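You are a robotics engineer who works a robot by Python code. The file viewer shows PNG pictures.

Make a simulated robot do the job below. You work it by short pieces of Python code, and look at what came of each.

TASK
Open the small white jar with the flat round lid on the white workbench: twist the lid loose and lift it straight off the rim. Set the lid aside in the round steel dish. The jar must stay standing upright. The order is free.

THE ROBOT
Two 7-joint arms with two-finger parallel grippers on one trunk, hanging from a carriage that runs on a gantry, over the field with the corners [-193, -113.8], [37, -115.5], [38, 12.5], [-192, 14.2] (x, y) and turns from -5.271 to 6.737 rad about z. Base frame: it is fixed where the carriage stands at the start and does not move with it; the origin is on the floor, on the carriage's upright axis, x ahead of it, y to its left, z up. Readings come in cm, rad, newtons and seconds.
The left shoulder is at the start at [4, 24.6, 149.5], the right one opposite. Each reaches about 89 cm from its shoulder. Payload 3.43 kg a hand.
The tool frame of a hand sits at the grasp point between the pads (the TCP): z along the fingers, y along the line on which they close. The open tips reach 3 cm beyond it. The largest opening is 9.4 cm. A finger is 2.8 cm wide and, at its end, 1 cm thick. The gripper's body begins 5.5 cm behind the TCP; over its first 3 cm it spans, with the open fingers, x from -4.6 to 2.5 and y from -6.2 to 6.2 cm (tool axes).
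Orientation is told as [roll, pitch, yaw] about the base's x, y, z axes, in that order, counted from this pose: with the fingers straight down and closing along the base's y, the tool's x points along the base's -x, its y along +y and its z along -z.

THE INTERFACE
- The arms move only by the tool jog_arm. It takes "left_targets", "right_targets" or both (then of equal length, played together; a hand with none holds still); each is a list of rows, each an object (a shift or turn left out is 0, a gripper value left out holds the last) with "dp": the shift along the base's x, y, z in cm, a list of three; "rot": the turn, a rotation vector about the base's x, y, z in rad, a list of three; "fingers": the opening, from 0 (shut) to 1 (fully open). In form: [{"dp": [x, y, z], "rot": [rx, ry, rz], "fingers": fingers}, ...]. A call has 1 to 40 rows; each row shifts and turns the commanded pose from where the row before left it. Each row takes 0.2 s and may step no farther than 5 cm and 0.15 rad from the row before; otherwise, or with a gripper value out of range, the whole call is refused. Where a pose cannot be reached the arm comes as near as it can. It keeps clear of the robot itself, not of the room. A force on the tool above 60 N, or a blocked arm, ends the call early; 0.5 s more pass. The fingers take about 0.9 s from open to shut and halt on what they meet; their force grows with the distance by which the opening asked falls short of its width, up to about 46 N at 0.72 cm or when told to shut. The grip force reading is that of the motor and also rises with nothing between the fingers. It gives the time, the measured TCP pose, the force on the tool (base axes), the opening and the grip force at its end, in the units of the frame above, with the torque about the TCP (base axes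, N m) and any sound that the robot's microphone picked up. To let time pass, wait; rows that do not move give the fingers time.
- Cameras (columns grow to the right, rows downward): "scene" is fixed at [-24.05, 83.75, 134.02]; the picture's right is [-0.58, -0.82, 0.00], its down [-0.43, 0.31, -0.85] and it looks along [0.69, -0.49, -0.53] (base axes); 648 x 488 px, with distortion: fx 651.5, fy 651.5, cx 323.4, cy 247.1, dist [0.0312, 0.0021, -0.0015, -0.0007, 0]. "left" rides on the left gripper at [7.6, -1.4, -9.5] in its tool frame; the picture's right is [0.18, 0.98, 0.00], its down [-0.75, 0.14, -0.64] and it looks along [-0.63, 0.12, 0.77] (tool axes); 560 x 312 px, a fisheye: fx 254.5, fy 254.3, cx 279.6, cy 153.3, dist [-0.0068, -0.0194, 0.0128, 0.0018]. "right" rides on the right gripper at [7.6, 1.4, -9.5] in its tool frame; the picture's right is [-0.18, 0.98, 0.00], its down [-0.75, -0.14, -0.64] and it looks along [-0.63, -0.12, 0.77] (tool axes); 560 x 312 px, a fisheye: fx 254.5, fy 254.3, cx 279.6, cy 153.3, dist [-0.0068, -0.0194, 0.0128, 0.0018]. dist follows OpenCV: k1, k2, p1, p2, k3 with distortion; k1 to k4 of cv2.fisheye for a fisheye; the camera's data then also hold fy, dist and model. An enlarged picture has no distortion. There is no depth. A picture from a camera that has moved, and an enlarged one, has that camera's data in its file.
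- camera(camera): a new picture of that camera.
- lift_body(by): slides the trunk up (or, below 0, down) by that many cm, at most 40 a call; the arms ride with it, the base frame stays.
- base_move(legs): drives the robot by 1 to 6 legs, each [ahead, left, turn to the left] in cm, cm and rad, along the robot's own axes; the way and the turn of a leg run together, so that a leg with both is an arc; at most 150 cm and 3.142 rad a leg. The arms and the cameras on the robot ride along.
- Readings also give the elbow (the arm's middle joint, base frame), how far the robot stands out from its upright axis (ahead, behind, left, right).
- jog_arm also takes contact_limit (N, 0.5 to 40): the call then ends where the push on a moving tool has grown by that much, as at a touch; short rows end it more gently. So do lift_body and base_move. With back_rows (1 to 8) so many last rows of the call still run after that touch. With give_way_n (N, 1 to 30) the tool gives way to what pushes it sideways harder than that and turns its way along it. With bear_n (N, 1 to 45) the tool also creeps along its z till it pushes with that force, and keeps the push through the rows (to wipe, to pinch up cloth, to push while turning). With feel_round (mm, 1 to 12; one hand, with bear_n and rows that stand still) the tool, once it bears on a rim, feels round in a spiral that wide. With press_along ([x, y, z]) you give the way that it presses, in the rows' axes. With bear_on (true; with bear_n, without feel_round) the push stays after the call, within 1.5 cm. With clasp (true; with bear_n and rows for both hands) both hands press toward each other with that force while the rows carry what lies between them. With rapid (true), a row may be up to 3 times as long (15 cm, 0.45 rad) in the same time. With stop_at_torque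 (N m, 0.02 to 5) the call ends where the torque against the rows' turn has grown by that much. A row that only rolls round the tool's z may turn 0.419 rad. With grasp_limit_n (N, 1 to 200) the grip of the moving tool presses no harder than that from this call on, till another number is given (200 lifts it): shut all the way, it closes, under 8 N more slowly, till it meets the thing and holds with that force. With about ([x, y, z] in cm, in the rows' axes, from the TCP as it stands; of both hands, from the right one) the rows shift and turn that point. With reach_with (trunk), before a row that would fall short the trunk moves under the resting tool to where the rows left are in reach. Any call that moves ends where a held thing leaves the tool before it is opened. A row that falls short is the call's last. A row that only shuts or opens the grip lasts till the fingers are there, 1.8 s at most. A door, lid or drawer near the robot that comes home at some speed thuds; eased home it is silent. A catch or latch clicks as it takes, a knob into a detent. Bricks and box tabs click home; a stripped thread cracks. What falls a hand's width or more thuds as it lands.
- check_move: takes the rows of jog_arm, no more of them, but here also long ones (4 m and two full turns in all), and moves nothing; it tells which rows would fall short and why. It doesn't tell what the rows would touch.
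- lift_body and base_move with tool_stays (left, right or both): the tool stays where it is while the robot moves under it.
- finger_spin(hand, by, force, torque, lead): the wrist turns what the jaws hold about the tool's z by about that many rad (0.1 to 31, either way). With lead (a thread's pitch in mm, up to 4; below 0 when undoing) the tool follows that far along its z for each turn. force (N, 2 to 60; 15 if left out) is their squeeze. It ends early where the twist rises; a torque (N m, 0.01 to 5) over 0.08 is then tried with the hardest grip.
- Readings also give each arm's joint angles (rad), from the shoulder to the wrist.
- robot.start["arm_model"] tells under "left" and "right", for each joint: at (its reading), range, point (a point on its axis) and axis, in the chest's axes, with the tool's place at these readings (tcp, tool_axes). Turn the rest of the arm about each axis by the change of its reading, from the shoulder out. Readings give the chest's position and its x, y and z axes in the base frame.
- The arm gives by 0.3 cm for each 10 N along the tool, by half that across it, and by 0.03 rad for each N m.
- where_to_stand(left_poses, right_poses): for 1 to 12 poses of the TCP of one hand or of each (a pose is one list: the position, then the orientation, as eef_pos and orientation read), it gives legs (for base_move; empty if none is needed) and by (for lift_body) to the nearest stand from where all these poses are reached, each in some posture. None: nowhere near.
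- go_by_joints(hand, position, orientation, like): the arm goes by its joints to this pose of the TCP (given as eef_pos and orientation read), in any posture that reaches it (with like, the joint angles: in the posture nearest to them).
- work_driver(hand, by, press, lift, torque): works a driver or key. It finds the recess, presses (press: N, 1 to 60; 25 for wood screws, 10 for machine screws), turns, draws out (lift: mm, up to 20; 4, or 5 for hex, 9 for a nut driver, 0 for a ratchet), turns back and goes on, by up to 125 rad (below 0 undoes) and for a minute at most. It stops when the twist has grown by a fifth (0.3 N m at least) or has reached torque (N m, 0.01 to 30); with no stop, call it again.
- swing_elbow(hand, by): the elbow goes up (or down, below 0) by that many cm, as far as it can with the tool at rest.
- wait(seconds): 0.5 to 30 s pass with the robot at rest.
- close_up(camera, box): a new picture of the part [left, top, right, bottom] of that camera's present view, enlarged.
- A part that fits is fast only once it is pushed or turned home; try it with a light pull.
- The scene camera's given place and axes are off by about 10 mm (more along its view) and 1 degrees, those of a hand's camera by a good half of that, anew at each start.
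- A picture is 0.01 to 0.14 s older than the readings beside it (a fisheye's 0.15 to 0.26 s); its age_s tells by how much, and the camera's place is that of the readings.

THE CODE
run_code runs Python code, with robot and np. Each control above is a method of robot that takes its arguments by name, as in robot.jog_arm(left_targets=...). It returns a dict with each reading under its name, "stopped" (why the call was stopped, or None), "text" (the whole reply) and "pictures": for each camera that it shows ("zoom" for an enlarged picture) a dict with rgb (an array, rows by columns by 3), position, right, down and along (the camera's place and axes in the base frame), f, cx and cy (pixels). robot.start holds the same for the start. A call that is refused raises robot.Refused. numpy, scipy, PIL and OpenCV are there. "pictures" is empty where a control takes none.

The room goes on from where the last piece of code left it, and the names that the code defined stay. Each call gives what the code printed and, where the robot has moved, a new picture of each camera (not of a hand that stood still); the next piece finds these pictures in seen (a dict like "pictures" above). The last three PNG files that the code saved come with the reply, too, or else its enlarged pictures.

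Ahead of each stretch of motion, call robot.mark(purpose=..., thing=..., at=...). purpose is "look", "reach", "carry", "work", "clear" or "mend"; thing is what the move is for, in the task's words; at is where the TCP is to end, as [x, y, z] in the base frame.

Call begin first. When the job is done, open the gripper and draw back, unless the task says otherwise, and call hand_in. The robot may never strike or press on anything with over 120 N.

Request:
begin()

```text
The code runs in /workdir/runs/start0.
time_s: 0.0
left_eef_pos: [41.52, 44.58, 99.95]
left_orientation: [0.001, 0.0, 0.001]
left_contact_force: [-0.8, 0.0, -0.5]
left_moment: [-0.02, 0.02, 0.0]
left_grip_width: 9.41
left_grasp_force: 0.1
left_joint angles: [0.147, -0.005, 0.661, 1.611, -0.552, -1.751, -0.11]
left_elbow: [11.32, 26.3, 116.32]
right_eef_pos: [39.0, 3.66, 107.83]
right_orientation: [0.001, 0.0, 0.0]
right_contact_force: [0.6, 0.1, -0.6]
right_moment: [0.0, 0.02, 0.01]
right_grip_width: 9.39
right_grasp_force: 0.0
right_joint angles: [0.176, -0.119, -0.696, 1.717, 0.066, -1.929, 0.642]
right_elbow: [12.37, -18.28, 117.12]
trunk travel left (down, up): [-64.8, 13.3]
robot x, y, heading: [-0.04, -0.05, -0.002]
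stands out: [46.1, 9.4, 50.8, 31.0]
chest position: [0.04, 0.04, 149.51]
chest axes: [[1.0, 0.0, 0.0], [0.0, 1.0, 0.0], [0.0, 0.0, 1.0]]
at 0 s; pictures: scene, right, left
```

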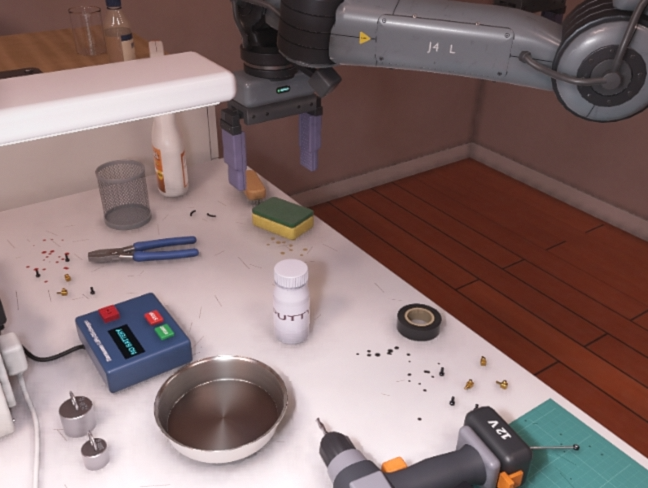

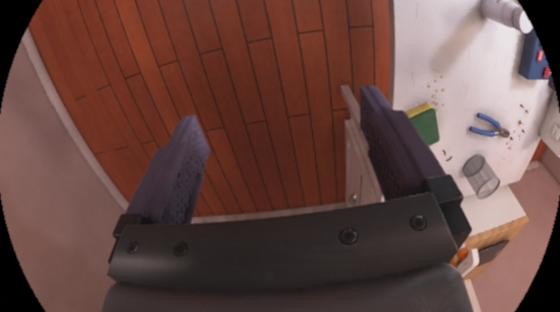

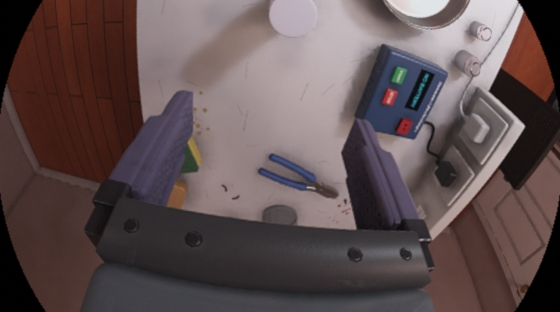

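```python
from PIL import Image
import cv2, json
s=robot.start
for k,v in s.items():
    if k not in('pictures','text'): print(k,v)
for k,p in s['pictures'].items():
    print(k,{a:b for a,b in p.items() if a!='rgb'})
P0=s['pictures']
z1=robot.close_up(camera='scene',box=[240,250,350,355]); print(z1['text'])
z2=robot.close_up(camera='left',box=[240,0,350,62])
z3=robot.close_up(camera='right',box=[450,0,560,62])
for i,z in enumerate([z1,z2,z3]):
    p=z['pictures']['zoom']; print({a:b for a,b in p.items() if a!='rgb'},p['rgb'].shape)
```

```text
stopped None
time_s 0.0
left_eef_pos [41.52, 44.58, 99.95]
left_orientation [0.001, 0.0, 0.001]
left_contact_force [-0.8, 0.0, -0.5]
left_moment [-0.02, 0.02, 0.0]
left_grip_width 9.41
left_grasp_force 0.1
left_joint angles [0.147, -0.005, 0.661, 1.611, -0.552, -1.751, -0.11]
left_elbow [11.32, 26.3, 116.32]
right_eef_pos [39.0, 3.66, 107.83]
right_orientation [0.001, 0.0, 0.0]
right_contact_force [0.6, 0.1, -0.6]
right_moment [0.0, 0.02, 0.01]
right_grip_width 9.39
right_grasp_force 0.0
right_joint angles [0.176, -0.119, -0.696, 1.717, 0.066, -1.929, 0.642]
right_elbow [12.37, -18.28, 117.12]
trunk travel left (down, up) [-64.8, 13.3]
robot x, y, heading [-0.04, -0.05, -0.002]
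stands out [46.1, 9.4, 50.8, 31.0]
chest position [0.04, 0.04, 149.51]
chest axes [[1.0, 0.0, 0.0], [0.0, 1.0, 0.0], [0.0, 0.0, 1.0]]
arm_model {'left': {'at': [0.14608, -0.00541, 0.66061, 1.61129, -0.55152, -1.75004, -0.1103], 'range': [[-1.15192, 2.96706], [-0.40143, 2.56563], [-2.56563, 2.56563], [0.03491, 2.51327], [-1.46608, 1.46608], [-2.00713, 2.00713], [-3.00197, 3.00197]], 'point': [[4.0, 17.32, 0.0], [4.0, 24.62, 0.0], [5.48, 24.56, -10.05], [11.38, 26.35, -33.17], [33.87, 43.77, -31.95], [41.51, 44.62, -30.56], [41.51, 44.62, -36.06]], 'axis': [[0.0, -1.0, 0.0], [0.9893, 0.0, 0.1456], [-0.1456, 0.0054, 0.9893], [0.6065, -0.7896, 0.0935], [-0.177, -0.0194, 0.984], [0.1103, -0.9939, 0.0003], [0.0002, 0.0003, 1.0]], 'slides': [False, False, False, False, False, False, False], 'tcp': [41.51, 44.62, -49.56], 'tool_axes': [[-1.0, -0.0002, 0.0002], [-0.0002, 1.0, -0.0003], [-0.0002, -0.0003, -1.0]]}, 'right': {'at': [0.17628, -0.11833, -0.69639, 1.71723, 0.06685, -1.92859, 0.64176], 'range': [[-1.15192, 2.96706], [-0.40143, 2.56563], [-2.56563, 2.56563], [0.03491, 2.51327], [-1.46608, 1.46608], [-2.00713, 2.00713], [-3.00197, 3.00197]], 'point': [[4.0, -17.32, 0.0], [4.0, -24.62, 0.0], [5.77, -23.42, -9.93], [12.22, -18.63, -32.47], [33.16, -0.62, -25.5], [39.02, 3.76, -22.76], [39.02, 3.76, -28.26]], 'axis': [[0.0, -1.0, 0.0], [-0.9845, 0.0, -0.1754], [0.1742, 0.1181, -0.9776], [0.6474, -0.7618, 0.0233], [0.2806, 0.2097, -0.9366], [0.5986, -0.8011, -0.0001], [0.0, 0.0001, -1.0]], 'slides': [False, False, False, False, False, False, False], 'tcp': [39.02, 3.76, -41.76], 'tool_axes': [[-1.0, 0.0, 0.0], [0.0, 1.0, 0.0001], [0.0, 0.0001, -1.0]]}}
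scene {'position': array([-24.05,  83.75, 134.02]), 'right': array([-0.5777, -0.8163,  0.    ]), 'down': array([-0.4322,  0.3059, -0.8483]), 'along': array([ 0.6925, -0.49  , -0.5295]), 'f': 651.5, 'cx': 323.4, 'cy': 247.1, 'fy': 651.5, 'dist': array([ 0.0312,  0.0021, -0.0015, -0.0007,  0.    ]), 'model': 'radial', 'age_s': 0.034}
right {'position': array([ 31.48,   5.14, 117.1 ]), 'right': array([0.1827, 0.9832, 0.0025]), 'down': array([ 0.7531, -0.1415,  0.6426]), 'along': array([ 0.632 , -0.1156, -0.7662]), 'f': 254.5, 'cx': 279.6, 'cy': 153.3, 'fy': 254.3, 'dist': array([-0.0068, -0.0194,  0.0128,  0.0018]), 'model': 'fisheye', 'age_s': 0.221}
left {'position': array([ 33.92,  43.27, 109.4 ]), 'right': array([-1.852e-01,  9.827e-01,  2.000e-04]), 'down': array([0.7532, 0.1419, 0.6422]), 'along': array([ 0.6311,  0.1191, -0.7665]), 'f': 254.5, 'cx': 279.6, 'cy': 153.3, 'fy': 254.3, 'dist': array([-0.0068, -0.0194,  0.0128,  0.0018]), 'model': 'fisheye', 'age_s': 0.192}
4.65 times; it has an f, cx and cy of its own
{'position': array([-24.05,  83.75, 134.02]), 'right': array([-0.5777, -0.8163,  0.    ]), 'down': array([-0.4322,  0.3059, -0.8483]), 'along': array([ 0.6925, -0.49  , -0.5295]), 'f': 3026.3, 'cx': 455.6, 'cy': -13.7, 'age_s': 0.034} (488, 648, 3)
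{'position': array([ 33.92,  43.27, 109.4 ]), 'right': array([-1.852e-01,  9.827e-01,  2.000e-04]), 'down': array([0.7532, 0.1419, 0.6422]), 'along': array([ 0.6311,  0.1191, -0.7665]), 'f': 1100.6, 'cx': 198.4, 'cy': 880.7, 'age_s': 0.192} (560, 560, 3)
{'position': array([ 31.48,   5.14, 117.1 ]), 'right': array([0.1827, 0.9832, 0.0025]), 'down': array([ 0.7531, -0.1415,  0.6426]), 'along': array([ 0.632 , -0.1156, -0.7662]), 'f': 331.3, 'cx': -150.6, 'cy': 710.3, 'age_s': 0.221} (560, 560, 3)
at 0 s; pictures: 002_zoom.png, 003_zoom.png, 004_zoom.png
```

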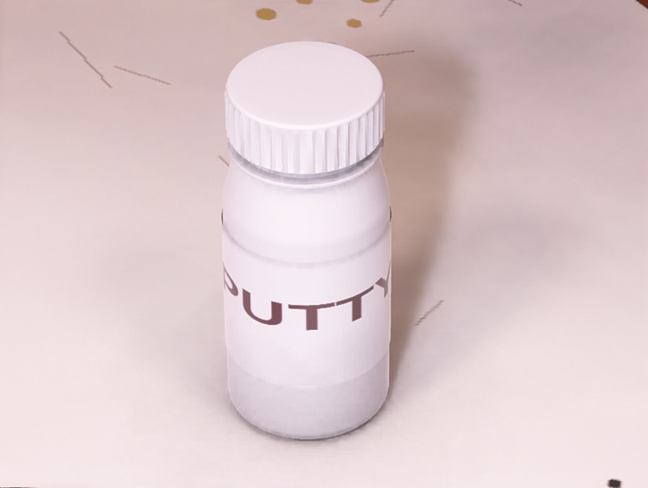

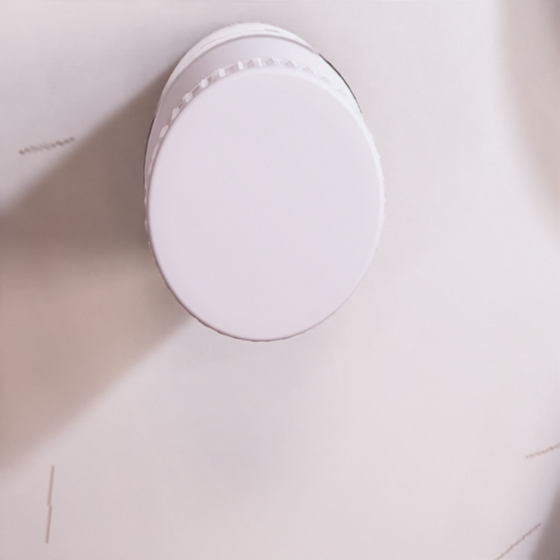

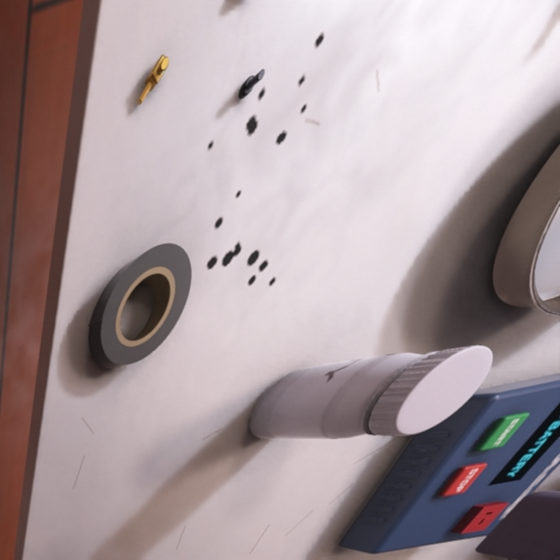

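```python
def ray(p,u,v):
    f=p['f']; fy=p.get('fy',f)
    K=np.array([[f,0,p['cx']],[0,fy,p['cy']],[0,0,1.]])
    pt=np.array([[[u,v]]],float)
    m=p.get('model')
    if m=='fisheye': x,y=cv2.fisheye.undistortPoints(pt,K,np.array(p['dist'],float))[0,0]
    elif m=='radial': x,y=cv2.undistortPoints(pt,K,np.array(p['dist'],float))[0,0]
    else: x,y=(u-p['cx'])/f,(v-p['cy'])/fy
    d=x*np.array(p['right'])+y*np.array(p['down'])+np.array(p['along'])
    return np.array(p['position'],float),d/np.linalg.norm(d)
def proj(p,X):
    X=np.atleast_2d(X)-np.array(p['position'])
    c=np.stack([X@p['right'],X@p['down'],X@p['along']],1)
    f=p['f']; fy=p.get('fy',f)
    K=np.array([[f,0,p['cx']],[0,fy,p['cy']],[0,0,1.]])
    m=p.get('model')
    if m=='fisheye': return cv2.fisheye.projectPoints(c[None],np.zeros(3),np.zeros(3),K,np.array(p['dist'],float))[0][0]
    if m=='radial': return cv2.projectPoints(c,np.zeros(3),np.zeros(3),K,np.array(p['dist'],float))[0][:,0]
    return np.stack([c[:,0]/c[:,2]*f+p['cx'],c[:,1]/c[:,2]*fy+p['cy']],1)
def tri(rs):
    A=np.zeros((3,3));b=np.zeros(3)
    for o,d in rs:
        M=np.eye(3)-np.outer(d,d);A+=M;b+=M@o
    X=np.linalg.solve(A,b)
    return X,[round(float(np.linalg.norm(np.cross(X-o,d))),2) for o,d in rs]
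def onz(p,u,v,z):
    o,d=ray(p,u,v); return o+d*(z-o[2])/d[2]
Z1,Z2,Z3=[z['pictures']['zoom'] for z in (z1,z2,z3)]
rs=[ray(Z1,304.5,84),ray(Z2,266,203),ray(Z3,445,391)]
print(tri(rs),tri(rs[:2]),tri(rs[1:]),tri(rs[::2]))
z4=robot.close_up(camera='scene',box=[345,290,465,385]); Z4=z4['pictures']['zoom']
z5=robot.close_up(camera='scene',box=[60,280,310,480]); Z5=z5['pictures']['zoom']
z6=robot.close_up(camera='left',box=[340,0,500,150]); Z6=z6['pictures']['zoom']
```

```text
(array([37.00328349, 45.46807657, 85.86695664]), [0.31, 0.34, 0.24]) (array([37.27554855, 45.36229224, 85.58387682]), [0.26, 0.26]) (array([36.87413022, 45.10732208, 86.25192409]), [0.15, 0.15]) (array([36.90823524, 45.76733139, 85.85860224]), [0.15, 0.15])
at 0 s; pictures: 005_zoom.png, 006_zoom.png, 007_zoom.png
```

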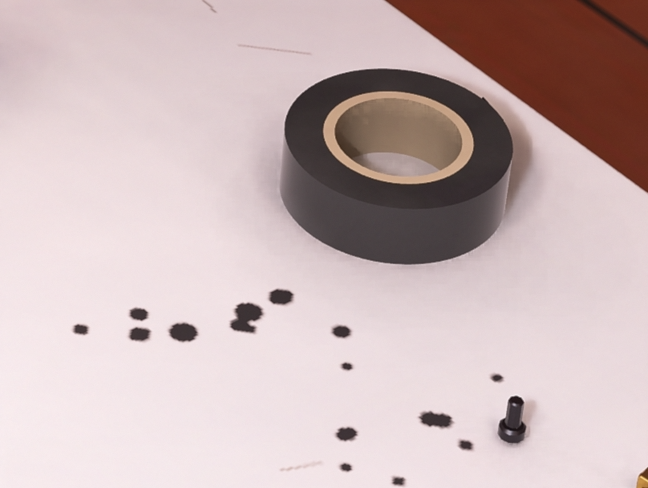

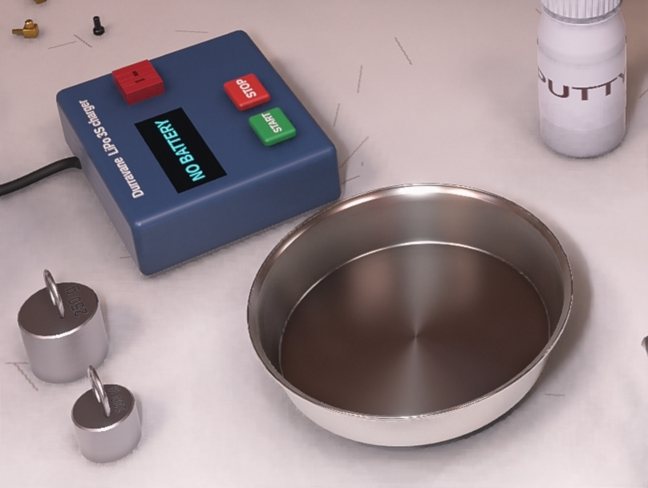

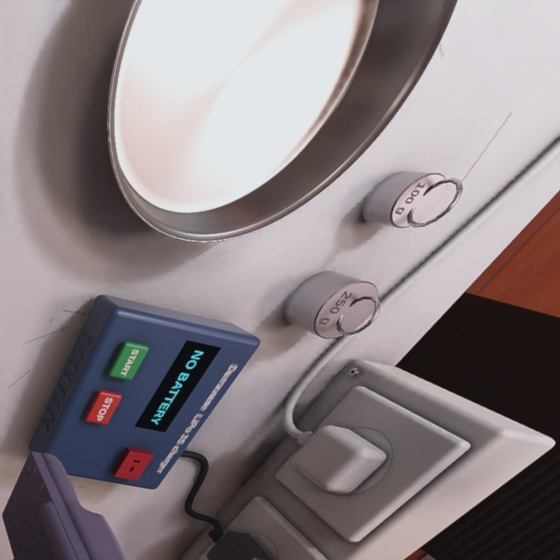

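```python
pairs=[((80,329),(272,281)),((138,314),(252,280)),((139,334),(263,265)),((183,332),(253,257)),((281,297),(212,262)),((341,331),(218,222)),((347,366),(238,194)),((497,378),(211,146)),((435,419),(252,124)),((466,445),(262,93)),((346,434),(281,137)),((346,467),(304,108)),((398,481),(302,79))]
for a,b in pairs: print(tri([ray(Z4,*a),ray(Z3,*b)]))
print('start',tri([ray(Z5,272,125),ray(Z6,130,361),ray(Z3,508,432)]))
print('stop',tri([ray(Z5,247,89),ray(Z6,107,407),ray(Z3,467,480)]))
print('dish',tri([ray(Z5,415,338),ray(Z6,240,66)]))
Z7=robot.close_up(camera='scene',box=[160,170,330,290])['pictures']['zoom']
Z8=robot.close_up(camera='left',box=[170,60,330,220])['pictures']['zoom']
Z9=robot.close_up(camera='right',box=[400,60,520,180])['pictures']['zoom']
```

```text
(array([28.59882763, 40.66300224, 74.32863655]), [0.12, 0.12])
(array([28.22181256, 39.02188324, 74.3172237 ]), [0.08, 0.08])
(array([27.56410949, 39.48081265, 74.30075151]), [0.11, 0.11])
(array([26.97347689, 38.46791748, 74.29034835]), [0.1, 0.1])
(array([26.61418899, 35.39797744, 74.26126702]), [0.05, 0.05])
(array([24.65500611, 34.94694409, 74.21986617]), [0.08, 0.08])
(array([23.56205905, 35.74620314, 74.21731871]), [0.05, 0.05])
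(array([21.03916515, 32.82494595, 74.16702397]), [0.01, 0.01])
(array([20.72731643, 35.2086265 , 74.19295588]), [0.07, 0.07])
(array([19.60509029, 35.21922553, 74.17325278]), [0.04, 0.04])
(array([21.62726583, 37.46191796, 74.1959528 ]), [0.08, 0.08])
(array([20.72376877, 38.28918336, 74.21595852]), [0.06, 0.06])
(array([19.59037773, 37.52308429, 74.18895671]), [0.08, 0.08])
start (array([42.28337632, 61.93211031, 79.20698512]), [0.38, 0.46, 0.3])
stop (array([45.75533419, 61.88494211, 79.31529652]), [0.41, 0.36, 0.23])
dish (array([27.68353644, 61.42167677, 75.41927907]), [0.33, 0.33])
at 0 s; pictures: 008_zoom.png, 009_zoom.png, 010_zoom.png
```

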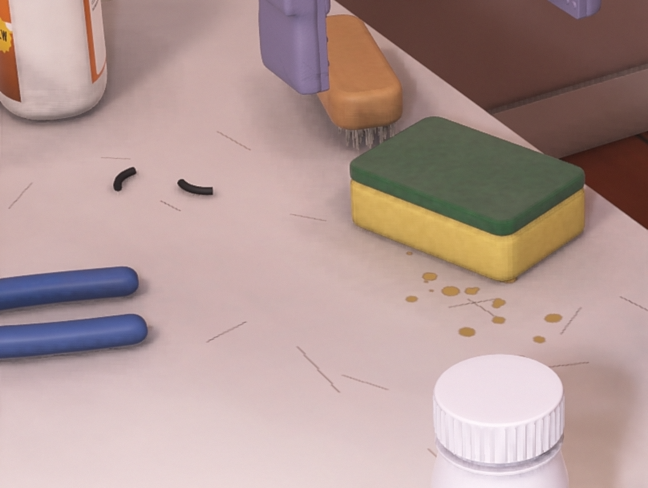

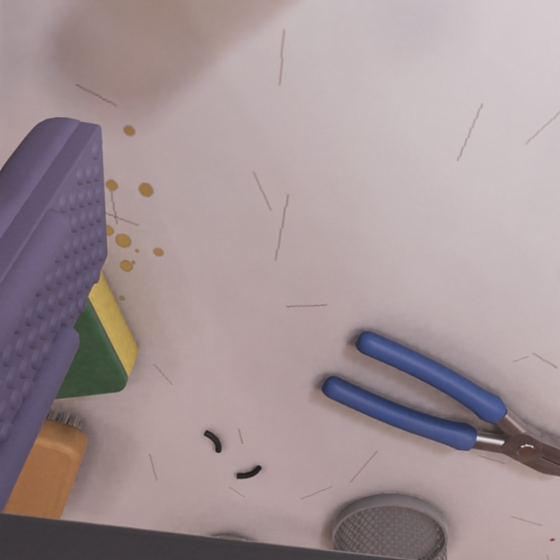

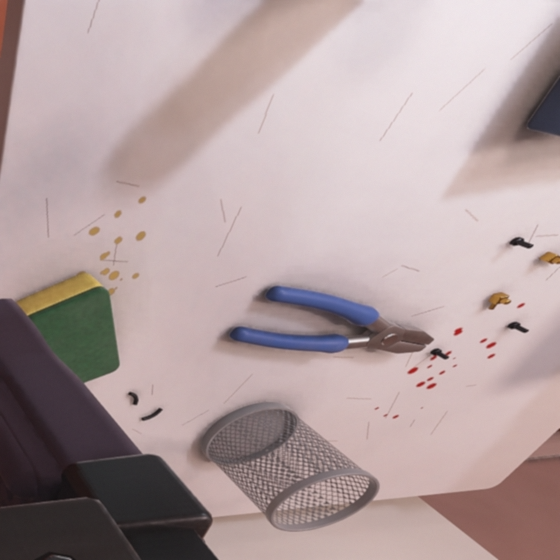

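```python
from scipy.optimize import least_squares
from scipy.spatial.transform import Rotation as R
def corr(p,c):
    q=dict(p); M=R.from_rotvec(c[3:]).as_matrix()
    q['position']=np.array(p['position'])+c[:3]
    for k in('right','down','along'): q[k]=M@np.array(p[k])
    return q
S,L,Rr=0,1,2
obs=[] # (onbench, [(cam,pic,u,v)])
for a,b in pairs: obs.append((1,[(S,Z4,*a),(Rr,Z3,*b)]))
for a,b,c in [((467,331),(146,189),(141,235)),((411,299),(158,252),(136,275)),((450,291),(123,240),(115,275)),((498,320),(112,185),(118,240)),((539,339),None,(118,214)),((553,318),None,(94,231)),(None,(129,130),(142,200)),((207,342),(327,305),(246,278)),((246,321),(287,306),(216,286)),((298,347),(276,260),(218,255)),((339,392),(288,195),(241,207)),(None,(482,104),(412,93)),(None,(458,160),(380,140))]:
    o=[]
    if a:o.append((S,Z7,*a))
    if b:o.append((L,Z8,*b))
    if c:o.append((Rr,Z9,*c))
    obs.append((1,o))
obs.append((0,[(S,Z5,272,125),(L,Z6,130,361),(Rr,Z3,508,432)]))
obs.append((0,[(S,Z5,247,89),(L,Z6,107,407),(Rr,Z3,467,480)]))
obs.append((0,[(S,Z1,304.5,84),(L,Z2,266,203),(Rr,Z3,445,391)]))
sig=np.array([[.7]*3+[.011]*3,[.35]*3+[.006]*3,[.35]*3+[.006]*3])
def res(x,ret=False):
    C=x[:18].reshape(3,6); zb=x[18]; r=list((C/sig).ravel()); pts=[]
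    for ob,o in obs:
        rs=[ray(corr(p,C[c]),u,v) for c,p,u,v in o]
        X,_=tri(rs); pts.append(X)
        for o_,d in rs: r+=list(np.cross(X-o_,d)/0.06)
        if ob: r.append((X[2]-zb)/0.1)
    return pts if ret else np.array(r)
f=least_squares(res,np.r_[np.zeros(18),75]); C=f.x[:18].reshape(3,6)
np.set_printoptions(precision=3,suppress=True,linewidth=150)
print(C,f.x[18],f.cost); print(res(f.x,True)[-3:])
Z10=robot.close_up(camera='scene',box=[200,90,345,200])['pictures']['zoom']
im=Z10['rgb'].copy()
T=np.array([41.52,44.58,99.95])
for sy in(-1,1):
  for dx in(-1.4,1.4):
    for dy in (4.7,5.7):
        X=T+[dx,sy*dy,-3]
        for pp,col in((Z10,(255,0,0)),(corr(Z10,C[0]),(0,255,0))):
            u,v=proj(pp,X)[0]; cv2.circle(im,(int(round(u)),int(round(v))),2,col,-1)
Image.fromarray(im).save('a.png')
```

```text
[[ 0.314 -0.533 -0.227 -0.007  0.009  0.007]
 [-0.161  0.355 -0.027 -0.001  0.    -0.001]
 [ 0.083 -0.221  0.084 -0.003  0.005 -0.004]] 74.25660798622883 11.493092790310778
[array([42.161, 61.88 , 78.975]), array([45.651, 61.849, 79.038]), array([36.924, 45.509, 85.627])]
at 0 s; pictures: a.png
```

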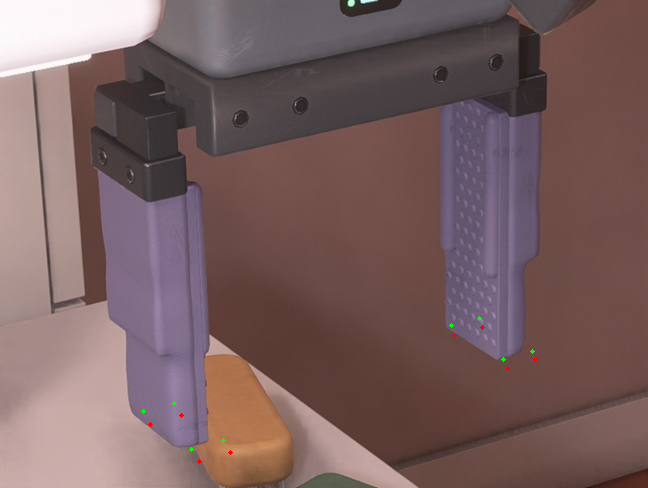

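```python
Z11=robot.close_up(camera='left',box=[100,60,420,260])['pictures']['zoom']
Z12=robot.close_up(camera='right',box=[120,60,450,260])['pictures']['zoom']
Z13=robot.close_up(camera='scene',box=[0,0,330,248])['pictures']['zoom']
```

```text
at 0 s; pictures: 012_zoom.png, 013_zoom.png, 014_zoom.png
```

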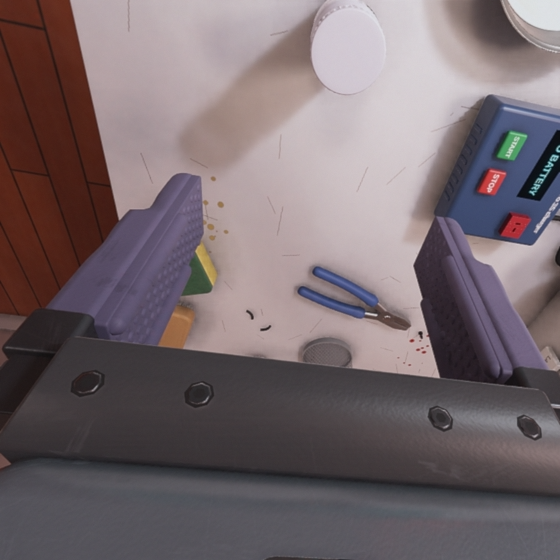

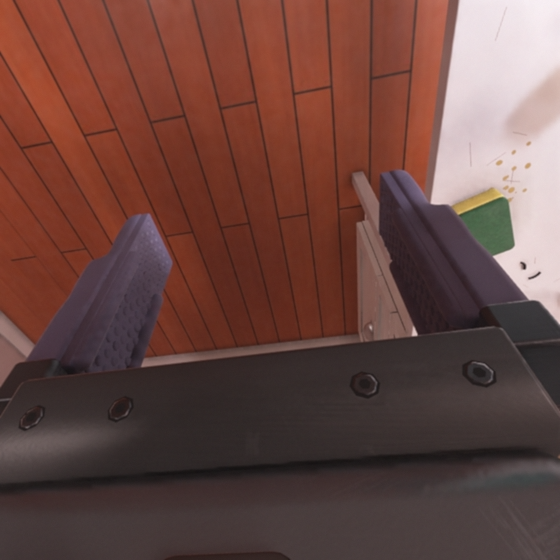

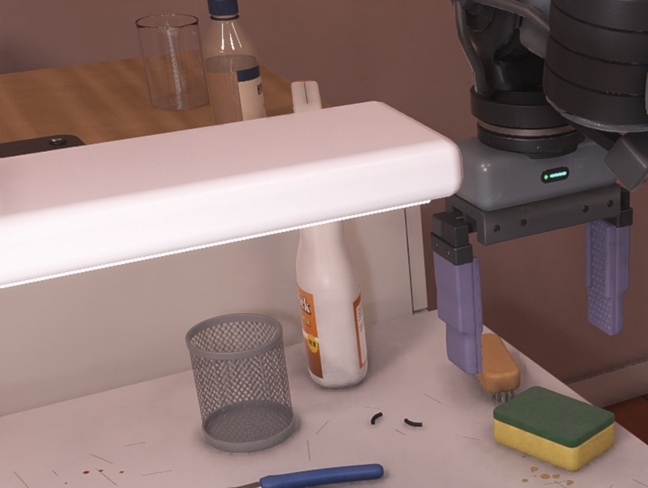

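```python
# add fingertip references
T=np.array([41.52,44.58,99.95])
refs=[(S,Z10,(499,358),T+[-1.4,-4.7,-3]),(S,Z10,(446,329),T+[1.4,-4.7,-3]),(S,Z10,(208,441),T+[-1.4,4.7,-3])]
for pp,TT in((Z11,T),(Z12,np.array([39,3.66,107.83]))):
    print([proj(pp,TT+[dx,sy*4.7,-3])[0] for sy in(-1,1) for dx in(-1.4,1.4)])
def res2(x):
    C=x[:18].reshape(3,6); r=list(res(x))
    for c,p,uv,X in refs:
        o,d=ray(corr(p,C[c]),*uv); r+=list(np.cross(X-o,d)/0.12)
    return np.array(r)
f=least_squares(res2,f.x); C=f.x[:18].reshape(3,6); zb=f.x[18]
print(C,zb,f.cost); J=res(f.x,True)[-1]; print('lid top',J)
cS=lambda p:corr(p,C[0]); cL=lambda p:corr(p,C[1]); cR=lambda p:corr(p,C[2])
sh=onz(cL(Z8),112,50,zb); print('shadow of lid',sh, onz(cR(Z9),145,150,zb))
for t in (2,3,3.5,4,4.5,5):
    X=sh+(J-sh)*t; print(X,proj(cS(P0['scene']),X))
for z in(110,115,120,125):
    print(z,[onz(cS(Z13),u,v,z) for u,v in((378,101),(458,143),(0,158),(0,222))])
# jar sizes
o=cS(Z1)['position']; al=cS(Z1)['along']; dep=(J-o)@al; print('lid d',160*dep/Z1['f'],'body d',168*(dep+3)/Z1['f'])
im=Z1['rgb'].copy()
def circ(im,p,c,r,col=(255,0,0),n=48):
    a=np.linspace(0,2*np.pi,n,endpoint=False)
    for u,v in proj(p,np.array(c)+r*np.stack([np.cos(a),np.sin(a),0*a],1)):
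        if abs(u)<5000 and abs(v)<5000: cv2.circle(im,(int(round(u)),int(round(v))),1,col,-1)
circ(im,cS(Z1),J,2.25); circ(im,cS(Z1),J-[0,0,1.7],2.25); circ(im,cS(Z1),[J[0],J[1],zb],2.4,(0,0,255));circ(im,cS(Z1),[J[0],J[1],zb+6.5],2.5,(0,150,0))
Image.fromarray(im).save('a.png')
```

```text
[array([207.253, 164.115]), array([209.331, 225.92 ]), array([444.208, 205.004]), array([419.87 , 257.935])]
[array([146.487, 208.693]), array([170.994, 260.426]), array([378.405, 168.967]), array([376.746, 229.326])]
[[ 0.496 -0.942 -0.4   -0.008  0.009  0.008]
 [-0.239  0.193 -0.042 -0.002  0.001 -0.   ]
 [ 0.04  -0.215  0.046 -0.003  0.006 -0.003]] 74.41686741803284 13.495969572346453
lid top [36.822 45.31  85.727]
shadow of lid [48.842 33.791 74.417] [48.741 33.551 74.417]
[24.801 56.829 97.036] [[256.67  266.061]]
[ 12.78   68.348 108.346] [[192.218 262.183]]
[  6.769  74.107 114.001] [[132.702 258.597]]
[  0.759  79.867 119.656] [[ 26.073 252.165]]
[ -5.251  85.626 125.311] [[-222.96   237.115]]
[-11.262  91.386 130.966] [[-1718.829   147.729]]
110 [array([ 55.093,  48.089, 110.   ]), array([ 44.406,  47.954, 110.   ]), array([ 55.998,  71.102, 110.   ]), array([ 45.385,  73.408, 110.   ])]
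115 [array([ 38.445,  55.438, 115.   ]), array([ 30.02 ,  55.332, 115.   ]), array([ 39.158,  73.58 , 115.   ]), array([ 30.792,  75.398, 115.   ])]
120 [array([ 21.797,  62.788, 120.   ]), array([ 15.634,  62.71 , 120.   ]), array([ 22.319,  76.058, 120.   ]), array([ 16.199,  77.388, 120.   ])]
125 [array([  5.148,  70.137, 125.   ]), array([  1.248,  70.088, 125.   ]), array([  5.479,  78.536, 125.   ]), array([  1.605,  79.378, 125.   ])]
lid d 4.523264148659276 body d 4.915967355431366
at 0 s; pictures: a.png
```

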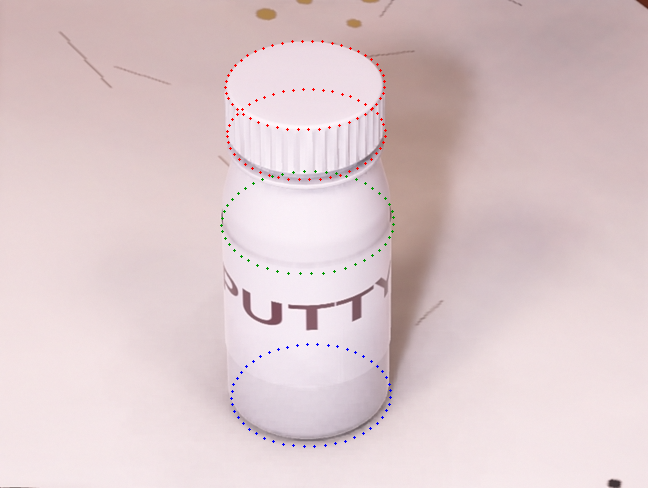

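```python
def ortho(p,z,x0=-10,x1=80,y0=15,y1=90,s=8):
    xs=np.arange(x0,x1,1/s); ys=np.arange(y1,y0,-1/s)
    XX,YY=np.meshgrid(xs,ys); X=np.stack([XX.ravel(),YY.ravel(),np.full(XX.size,z)],1)
    uv=proj(p,X).astype(np.float32); bad=((X-p['position'])@p['along'])<1; uv[bad]=-10
    im=cv2.remap(p['rgb'],uv[:,0].reshape(XX.shape),uv[:,1].reshape(XX.shape),cv2.INTER_CUBIC)
    for x in range(x0,x1,10):
        for y in range(20,y1,10):
            c=(int((x-x0)*s),int((y1-y)*s)); cv2.circle(im,c,2,(0,200,0),-1); cv2.putText(im,f'{x},{y}',c,0,0.3,(0,120,0))
    return im
Image.fromarray(ortho(cS(P0['scene']),zb)).save('a.png')
Image.fromarray(ortho(cL(P0['left']),zb)).save('b.png')
rimS=[(247,320),(258,358),(300,394),(400,418),(480,404),(540,360),(574,290),(560,243),(500,197),(425,183),(350,197),(280,245)]
rimL=[(108,120),(113,175),(140,222),(200,241),(270,222),(350,160),(420,70),(130,5)]
def rr(x):
    return [np.linalg.norm(onz(cS(Z5),u,v,x[2])[:2]-x[:2])-x[3] for u,v in rimS]+[np.linalg.norm(onz(cL(Z6),u,v,x[2])[:2]-x[:2])-x[3] for u,v in rimL]
g=least_squares(rr,[27,61,78,8]); print('rim',g.x,np.abs(g.fun).max())
print('floor',tri([ray(cS(Z5),415,338),ray(cL(Z6),240,66)]))
R0=np.diag([-1.,1,-1])
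def M_of(o): return R.from_euler('xyz',o).as_matrix()@R0
def o_of(M): return R.from_matrix(M@R0).as_euler('xyz')
def side(phi,tilt):
    z=np.array([np.cos(phi)*np.cos(tilt),np.sin(phi)*np.cos(tilt),-np.sin(tilt)])
    x=np.array([np.cos(phi)*np.sin(tilt),np.sin(phi)*np.sin(tilt),np.cos(tilt)])
    return np.stack([x,np.cross(z,x),z],1)
for phi in(1.3,1.57,1.85):
    w=robot.where_to_stand(left_poses=[[36.8,45.3,87.1,0,0,0],[36.8,45.3,92,0,0,0],[27.7,61.4,77.8,0,0,0]],right_poses=[[36.8,45.3,79.6,*map(float,o_of(side(phi,0.2)))]])
    print(phi,w['text'])
Image.fromarray(robot.close_up(camera='scene',box=[200,0,440,180])['pictures']['zoom']['rgb']).save('c.png')
```

```text
rim [27.416 60.82  78.564  7.561] 0.14767904655413489
floor (array([27.289, 61.041, 75.708]), [0.03, 0.03])
1.3 legs: [[-0.19, 12.5, 0.0]]
by: -40.0
1.57 legs: [[7.5, 7.5, 0.0]]
by: -50.0
1.85 legs: [[7.5, 7.5, 0.0]]
by: -50.0
at 0 s; pictures: scene, a.png, b.png, c.png
```

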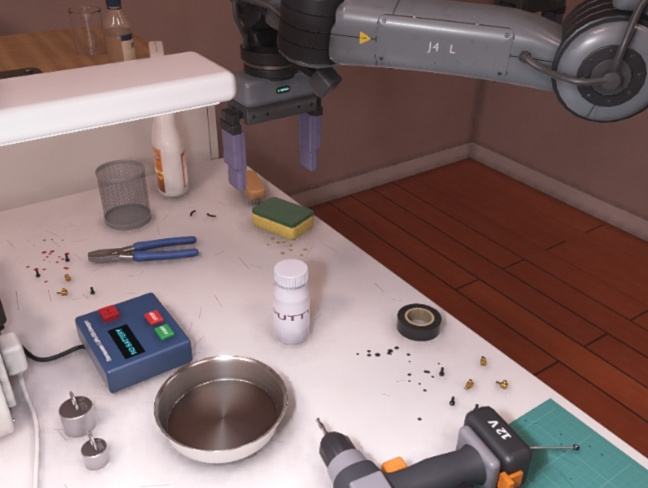

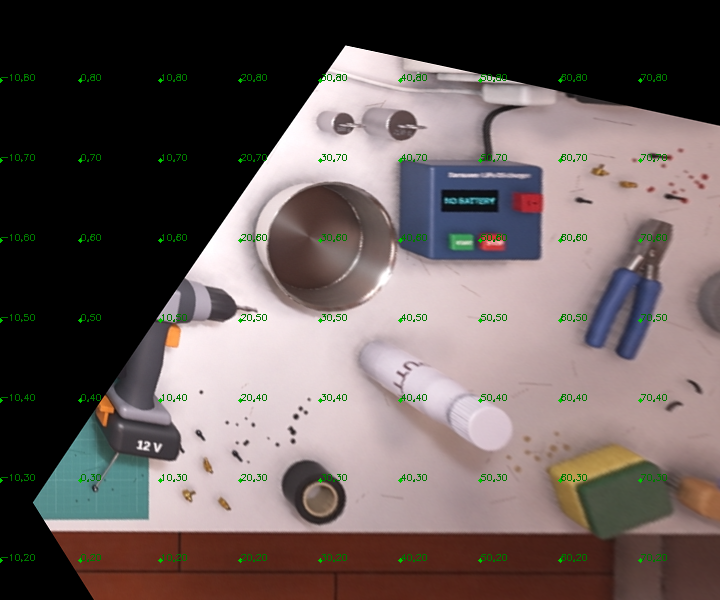

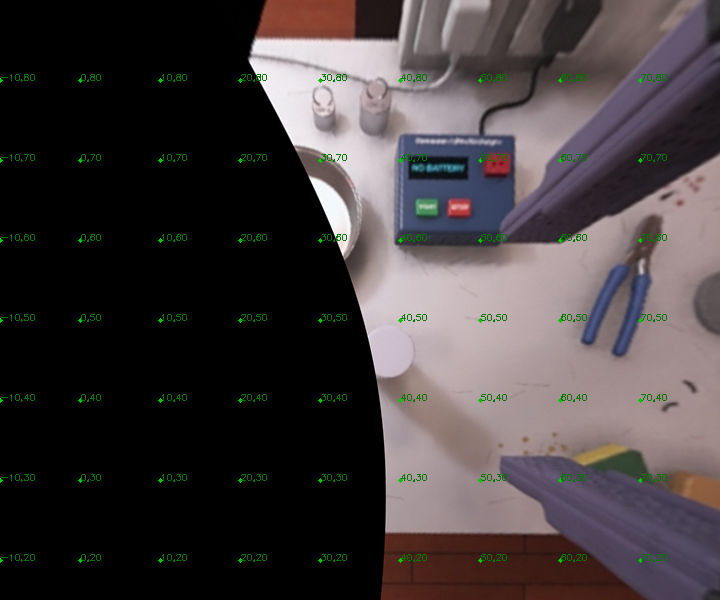

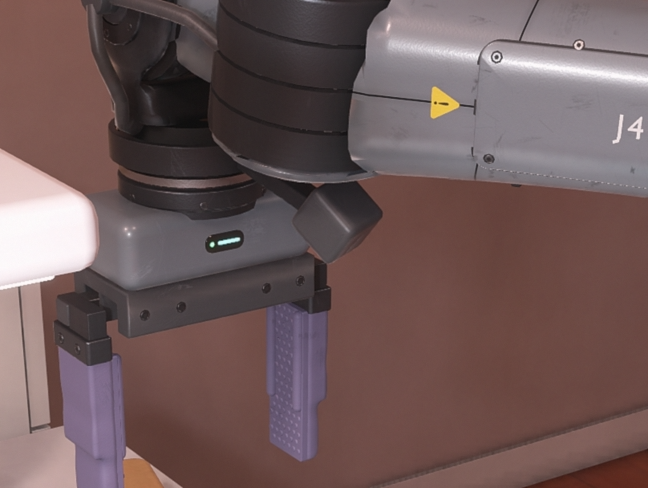

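```python
AM=robot.start['arm_model']
def fk(h,q):
    m=AM[h]; Rm=np.eye(3); t=np.zeros(3); pts=[]
    for i in range(7):
        p=np.array(m['point'][i]); a=np.array(m['axis'][i]); a=a/np.linalg.norm(a)
        pts.append(Rm@p+t)
        Ri=R.from_rotvec(a*(q[i]-m['at'][i])).as_matrix()
        t=t+Rm@(p-Ri@p); Rm=Rm@Ri
    return Rm@np.array(m['tcp'])+t, Rm@np.array(m['tool_axes']).T, np.array(pts)
def Rz(a): return R.from_rotvec([0,0,a]).as_matrix()
def ik(h,st,P,M,q0):
    B=Rz(st[2]); c=np.array([st[0],st[1],st[3]])
    p=B.T@(np.array(P)-c); Mm=B.T@M; rg=np.array(AM[h]['range']); mid=rg.mean(1); hw=(rg[:,1]-rg[:,0])/2
    def e(q):
        a,b,_=fk(h,q); return np.r_[a-p,30*R.from_matrix(b@Mm.T).as_rotvec(),0.15*((q-mid)/hw)**3,0.03*(q-q0)]
    s=least_squares(e,np.clip(q0,rg[:,0]+.01,rg[:,1]-.01),bounds=(rg[:,0],rg[:,1]))
    pts=fk(h,s.x)[2]@B.T+c
    return s.x,np.linalg.norm(s.fun[:6]),pts
for st in[(14,5,.5,132),(18,2,.6,132),(20,0,.7,132),(22,-2,.9,132),(20,5,.7,138)]:
    print('stand',st,'right tcp rides to',Rz(st[2])@[39,3.66,0]+[st[0],st[1],0])
    for phi in(1.57,1.9):
        for j7 in(-2,2):
            q,e,pts=ik('right',st,[36.8,45.3,79.6],side(phi,.2),np.array([.5,.1,-.7,1,0,0,j7]))
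            if e<1: print(' R',phi,q,round(e,2),'elbow',pts[3],'j5',pts[4])
    for P in([41.5,44.6,99.95],[36.8,45.3,87.1],[27.4,60.8,77.8]):
        q,e,pts=ik('left',st,P,R0,np.array(AM['left']['at'])); print(' L',q,round(e,2),'elbow',pts[3])
```

```text
stand (14, 5, 0.5, 132) right tcp rides to [46.471 26.91   0.   ]
 R 1.57 [ 0.532 -0.04  -1.75   0.964  0.468  0.077 -2.355] 0.0 elbow [ 41.796  -2.826 102.653] j5 [36.36  19.128 85.336]
 R 1.57 [ 0.03  -0.282 -0.503  0.965 -0.466  0.078  2.731] 0.0 elbow [27.361 -3.378 99.969] j5 [37.023 19.154 85.465]
 R 1.9 [ 0.655 -0.037 -1.773  0.877  0.22   0.379 -2.325] 0.0 elbow [ 44.843  -1.282 104.855] j5 [43.001 20.639 86.758]
 R 1.9 [ 0.283 -0.27  -0.45   0.687 -0.828  0.057  2.686] 0.0 elbow [ 34.644   0.    101.775] j5 [45.452 20.582 85.312]
 L [ 0.06  -0.005 -0.078  2.082 -0.    -2.007 -0.422] 5.38 elbow [10.411 30.622 98.367]
 L [-0.083  0.089 -0.112  1.972  0.255 -1.888 -0.623] 0.0 elbow [ 4.691 30.99  98.079]
 L [ 0.025 -0.017  0.611  1.607 -0.552 -1.626 -0.559] 0.0 elbow [ 8.13  31.212 98.168]
stand (18, 2, 0.6, 132) right tcp rides to [48.121 27.042  0.   ]
 R 1.57 [ 0.498 -0.093 -1.738  0.91   0.54   0.018 -2.359] 0.0 elbow [ 44.489  -2.169 102.36 ] j5 [36.687 19.042 85.021]
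 R 1.57 [ 0.012 -0.312 -0.534  0.952 -0.336  0.123  2.743] 0.0 elbow [ 31.015  -4.483 100.28 ] j5 [37.152 19.253 85.776]
 R 1.9 [ 0.621 -0.057 -1.754  0.873  0.28   0.296 -2.324] 0.0 elbow [ 48.165  -1.155 104.295] j5 [43.521 20.504 86.386]
 R 1.9 [ 0.223 -0.288 -0.449  0.747 -0.722  0.059  2.693] 0.0 elbow [ 37.18   -1.488 101.317] j5 [45.455 20.588 85.329]
 L [ 0.07  -0.005 -0.069  2.071 -0.    -2.007 -0.531] 5.35 elbow [12.142 27.347 98.421]
 L [-0.067  0.082 -0.088  1.953  0.245 -1.888 -0.739] 0.0 elbow [ 6.697 27.117 98.077]
 L [ 0.093  0.032  0.6    1.512 -0.634 -1.615 -0.567] 0.0 elbow [10.495 30.146 98.577]
stand (20, 0, 0.7, 132) right tcp rides to [47.471 27.924  0.   ]
 R 1.57 [ 0.488 -0.104 -1.72   0.882  0.599 -0.028 -2.346] 0.0 elbow [ 46.339  -1.401 102.3  ] j5 [36.943 18.994 84.773]
 R 1.57 [ 0.009 -0.325 -0.517  0.952 -0.254  0.15   2.756] 0.0 elbow [ 33.309  -4.916 100.413] j5 [37.221 19.322 85.969]
 R 1.9 [ 0.608 -0.041 -1.734  0.881  0.337  0.237 -2.309] 0.0 elbow [ 50.466  -0.691 104.031] j5 [43.869 20.429 86.091]
 R 1.9 [ 0.191 -0.286 -0.415  0.795 -0.656  0.062  2.701] 0.0 elbow [ 38.801  -2.268 100.982] j5 [45.459 20.595 85.35 ]
 L [ 0.131 -0.014 -0.104  2.002 -0.    -2.007 -0.594] 5.11 elbow [13.464 25.631 98.824]
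 L [-0.006  0.068 -0.11   1.89   0.218 -1.884 -0.797] 0.0 elbow [ 8.177 24.769 98.155]
 L [ 0.174  0.085  0.514  1.392 -0.695 -1.59  -0.525] 0.0 elbow [10.872 30.267 99.355]
stand (22, -2, 0.9, 132) right tcp rides to [43.376 30.825  0.   ]
 R 1.57 [ 0.485 -0.032 -1.686  0.928  0.717 -0.132 -2.327] 0.0 elbow [ 50.069   0.525 101.965] j5 [37.533 18.948 84.22 ]
 R 1.57 [-0.026 -0.307 -0.441  1.034 -0.148  0.168  2.787] 0.0 elbow [ 35.989  -5.436 100.049] j5 [37.235 19.372 86.104]
 R 1.9 [ 0.594  0.071 -1.7    0.976  0.454  0.119 -2.282] 0.0 elbow [ 54.87    0.919 103.594] j5 [44.577 20.372 85.509]
 R 1.9 [ 0.106 -0.248 -0.315  0.948 -0.576  0.049  2.727] 0.0 elbow [40.513 -3.389 99.893] j5 [45.418 20.558 85.268]
 L [ 0.275 -0.067 -0.231  1.825 -0.    -2.007 -0.66 ] 4.2 elbow [ 15.06   24.076 100.343]
 L [ 0.132  0.021 -0.227  1.734  0.176 -1.863 -0.846] 0.0 elbow [ 9.851 22.317 98.811]
 L [ 0.366  0.153  0.243  1.127 -0.787 -1.498 -0.396] 0.0 elbow [  9.778  31.686 101.93 ]
stand (20, 5, 0.7, 138) right tcp rides to [47.471 32.924  0.   ]
 R 1.57 [ 0.358 -0.113 -1.677  0.706  0.646  0.17  -2.365] 0.0 elbow [ 43.171   1.344 106.679] j5 [35.86  19.318 85.825]
 R 1.57 [-0.005 -0.302 -0.392  0.79  -0.392  0.301  2.626] 0.0 elbow [ 33.781  -0.895 105.999] j5 [37.923 19.764 86.83 ]
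 R 1.9 [ 0.491 -0.047 -1.74   0.72   0.409  0.393 -2.337] 0.0 elbow [ 47.715   2.255 108.035] j5 [42.941 20.677 86.839]
 R 1.9 [ 0.214 -0.247 -0.378  0.576 -0.73   0.229  2.566] 0.0 elbow [ 40.308   2.23  106.791] j5 [46.049 21.213 86.343]
 L [ 0.045 -0.01  -0.212  1.997  0.    -2.007 -0.488] 1.47 elbow [ 11.348  28.6   104.3  ]
 L [-0.116  0.045 -0.184  1.837  0.159 -1.716 -0.669] 0.0 elbow [  5.918  26.573 103.999]
 L [ 0.06   0.165  0.329  1.329 -0.808 -1.383 -0.243] 0.0 elbow [  6.784  34.612 104.981]
at 0 s; pictures: none, as the robot has not moved
```

```python
def path(P0_,M0,P1,M1,n,f=None,ease=True,rv=None):
    t=np.linspace(0,1,n+1)
    if ease:
        w=np.ones(n); 
        if n>=6: w[0]=w[-1]=.45; w[1]=w[-2]=.85
        elif n>=3: w[0]=w[-1]=.6
        t=np.r_[0,np.cumsum(w)/w.sum()]
    if rv is None: rv=R.from_matrix(M1@M0.T).as_rotvec()
    d=np.array(P1,float)-np.array(P0_,float); rows=[]
    for i in range(n):
        k=t[i+1]-t[i]; r={'dp':[float(a) for a in d*k],'rot':[float(a) for a in np.array(rv)*k]}
        if f is not None: r['fingers']=float(f)
        rows.append(r)
    return rows
st=(20,4,.85,137.5); phi=1.85; tilt=.2
MR=side(phi,tilt); G=np.array([36.82,45.31,79.5])
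def rel(P,M):
    B=Rz(st[2]); return B.T@(np.array(P)-[st[0],st[1],st[3]])+[0,0,149.5],B.T@M
pre=G-15*MR[:,2]; print('pre',pre)
pr,mr=rel(pre,MR); print(pr,np.linalg.norm(R.from_matrix(mr@R0.T).as_rotvec()))
PL=np.array(robot.start['left_eef_pos']); PR=np.array(robot.start['right_eef_pos'])
yaw0=-1.95; ML=Rz(yaw0)@R0; hov=np.array([36.82,45.31,92.5])
rR=path(PR,R0,pr,mr,19); rL=path(PL,R0,hov,ML,19,f=.8)
print(robot.check_move(left_targets=rL,right_targets=rR)['text'])
q=np.array(AM['right']['at'])
for P,M in[(pre,MR),(G,MR)]:
    q,e,pts=ik('right',st,P,M,np.array([0,-.2,-.5,1.2,0,0,2.5])); print(q,e,pts[3:6])
for P,M in[(hov,ML),([36.82,45.31,87.1],ML)]:
    q,e,pts=ik('left',st,P,M,np.array([0,0,0,1.6,0,-1.7,-2.5])); print(q,e,pts[3:6])
# emulate the new stand
a,am=rel(hov,ML); b,bm=rel([36.82,45.31,87.1],ML); g_,gm=rel(G-.4*MR[:,2],MR)
l=path(PL,R0,PL,R0,1,f=.8)+path(PL,R0,a,am,2)+path(a,am,b,bm,2)+path(b,bm,b+[0,0,.3],bm,14,rv=[0,0,5.4],f=.48,ease=False)
r_=path(PR,R0,pr,mr,1)+[{}]*2+path(pr,mr,g_,gm,2)+[{'fingers':.5}]*14
print(robot.check_move(left_targets=l,right_targets=r_))
```

```text
pre [40.871 31.178 82.48 ]
[34.193  2.257 94.48 ] 2.3810865267792094
right hand would fall short: row 4, 5, 6, 7, 8, 9, 10, 11, 12, 13, 14, 15, 16, 17, 18, 19 (row 4: the arm would meet the robot's body; short by 0.4 cm and 0.07 rad; another posture of the arm reaches the last pose; with reach_with the robot looks for a place from which the rows are in reach)
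[-0.3   -0.011 -0.141  1.386 -0.832  0.082  2.747] 0.0006464018634552275 [[ 35.857 -14.005 104.225]
 [ 48.312   6.124  88.38 ]
 [ 46.004  13.278  86.255]]
[ 0.074 -0.213 -0.255  0.812 -0.658  0.179  2.605] 0.0005178426969487984 [[ 38.795   0.09  104.863]
 [ 44.648  20.591  85.972]
 [ 41.953  27.41   83.275]]
[ 0.016 -0.061 -0.179  1.845 -0.191 -1.876 -2.437] 0.0013698282741722335 [[  8.501  24.231 103.769]
 [ 30.233  41.824 109.151]
 [ 36.817  45.311 111.499]]
[ 0.006 -0.072 -0.111  1.704 -0.452 -1.735 -2.241] 0.001184558980896683 [[  8.439  23.894 103.753]
 [ 29.433  43.099 104.827]
 [ 36.816  45.312 106.099]]
{'stopped': None, 'text': "right hand would fall short: row 1, 2, 3, 4, 5, 6, 7, 8, 9, 10, 11, 12, 13, 14, 15, 16, 17, 18, 19 (row 1: the arm would meet the robot's body; short by 11.8 cm and 1.955 rad; another posture of the arm reaches the last pose; with reach_with the robot looks for a place from which the rows are in reach)", 'right hand would fall short': "row 1, 2, 3, 4, 5, 6, 7, 8, 9, 10, 11, 12, 13, 14, 15, 16, 17, 18, 19 (row 1: the arm would meet the robot's body; short by 11.8 cm and 1.955 rad; another posture of the arm reaches the last pose; with reach_with the robot looks for a place from which the rows are in reach)", 'pictures': {}}
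at 0 s; pictures: scene
```

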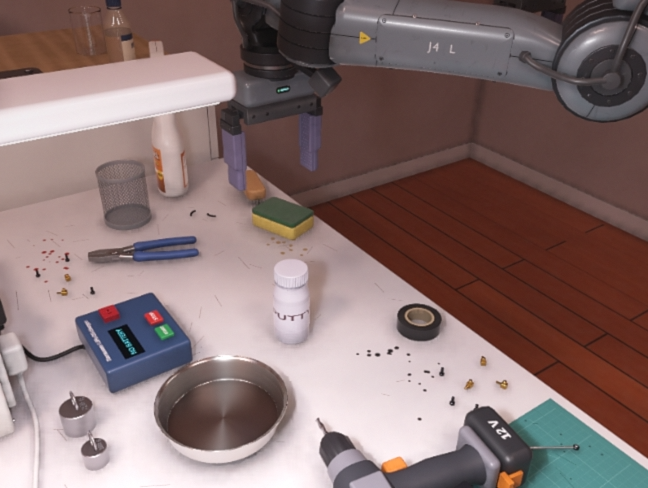

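```python
def chk(**k):
    try: return robot.check_move(**k)['text']
    except robot.Refused as e: return 'REF '+str(e)
def rows_from(poses,f=None):
    rows=[]
    for (p0,m0),(p1,m1) in zip(poses[:-1],poses[1:]):
        r={'dp':[float(a) for a in np.array(p1)-np.array(p0)],'rot':[float(a) for a in R.from_matrix(m1@m0.T).as_rotvec()]}
        if f is not None: r['fingers']=float(f)
        rows.append(r)
    return rows
def swingtwist(P0_,M0,P1,M1,n,sign,bulge=(0,0,0)):
    z0,z1=M0[:,2],M1[:,2]; ax=np.cross(z0,z1); sw=ax/np.linalg.norm(ax)*np.arccos(z0@z1)
    Ms=R.from_rotvec(sw).as_matrix()@M0; tw=R.from_matrix(Ms.T@M1).as_rotvec()[2]
    if sign*tw<0: tw+=sign*2*np.pi
    w=np.ones(n); w[0]=w[-1]=.45; w[1]=w[-2]=.85; t=np.r_[0,np.cumsum(w)/w.sum()]
    return [(P0_+(P1-P0_)*s+np.array(bulge)*4*s*(1-s),R.from_rotvec(sw*s).as_matrix()@M0@Rz(tw*s)) for s in t]
for sign in(1,-1):
    for b in[(0,0,0),(6,0,0),(5,-6,0)]:
        print(sign,b,chk(right_targets=rows_from(swingtwist(PR,R0,pr,mr,24,sign,b))))
for P1 in([40,2,95],[44,2,95],[40,-8,95],[34,-8,95],[45,10,95]):
    print(P1,chk(right_targets=path(PR,R0,P1,mr,19)))
```

```text
1 (0, 0, 0) right hand would fall short: row 8 (row 8: the arm would meet the robot's body; short by 0.4 cm and 0.07 rad; another posture of the arm reaches the last pose; with reach_with the robot looks for a place from which the rows are in reach)
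1 (6, 0, 0) right hand would fall short: row 7, 8, 9, 10, 11, 12, 13, 14, 15, 16, 17, 18, 19, 20, 21, 22, 23, 24 (row 7: the arm would meet the robot's body; short by 0.7 cm and 0.105 rad; another posture of the arm reaches the last pose; with reach_with the robot looks for a place from which the rows are in reach)
1 (5, -6, 0) right hand would fall short: row 7, 8, 9, 10, 11, 12, 13, 14, 15, 16, 17, 18, 19, 20, 21, 22, 23, 24 (row 7: the arm would meet the robot's body; short by 0.7 cm and 0.105 rad; another posture of the arm reaches the last pose; with reach_with the robot looks for a place from which the rows are in reach)
-1 (0, 0, 0) every row is in reach
-1 (6, 0, 0) right hand would fall short: row 6, 7, 8, 9, 10 (row 6: the arm would meet the robot's body; short by 0.3 cm and 0.07 rad; another posture of the arm reaches the last pose; with reach_with the robot looks for a place from which the rows are in reach)
-1 (5, -6, 0) right hand would fall short: row 7, 8, 9, 10, 11, 12, 13 (row 7: the arm would meet the robot's body; short by 1.1 cm and 0.244 rad; another posture of the arm reaches the last pose; with reach_with the robot looks for a place from which the rows are in reach)
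[40, 2, 95] right hand would fall short: row 4, 5, 6, 7, 8, 9, 10, 11, 12, 13, 14, 15, 16, 17, 18, 19 (row 4: the arm would meet the robot's body; short by 0.4 cm and 0.07 rad; another posture of the arm reaches the last pose; with reach_with the robot looks for a place from which the rows are in reach)
[44, 2, 95] right hand would fall short: row 4, 5, 6, 7, 8, 9, 10, 11, 12, 13, 14, 15, 16, 17, 18, 19 (row 4: the arm would meet the robot's body; short by 0.8 cm and 0.14 rad; another posture of the arm reaches the last pose; with reach_with the robot looks for a place from which the rows are in reach)
[40, -8, 95] right hand would fall short: row 5, 6, 7, 8, 9, 10, 11, 12, 13, 14, 15, 16, 17, 18, 19 (row 5: the arm would meet the robot's body; short by 1.0 cm and 0.14 rad; another posture of the arm reaches the last pose; with reach_with the robot looks for a place from which the rows are in reach)
[34, -8, 95] right hand would fall short: row 5, 6, 7, 8, 9, 10, 11, 12, 13, 14, 15, 16, 17, 18, 19 (row 5: the arm would meet the robot's body; short by 0.5 cm and 0.07 rad; another posture of the arm reaches the last pose; with reach_with the robot looks for a place from which the rows are in reach)
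[45, 10, 95] right hand would fall short: row 4, 5, 6, 7, 8, 9, 10, 11, 12, 13, 14, 15, 16, 17, 18, 19 (row 4: the arm would meet the robot's body; short by 0.9 cm and 0.14 rad; another posture of the arm reaches the last pose; with reach_with the robot looks for a place from which the rows are in reach)
at 0 s; pictures: scene
```

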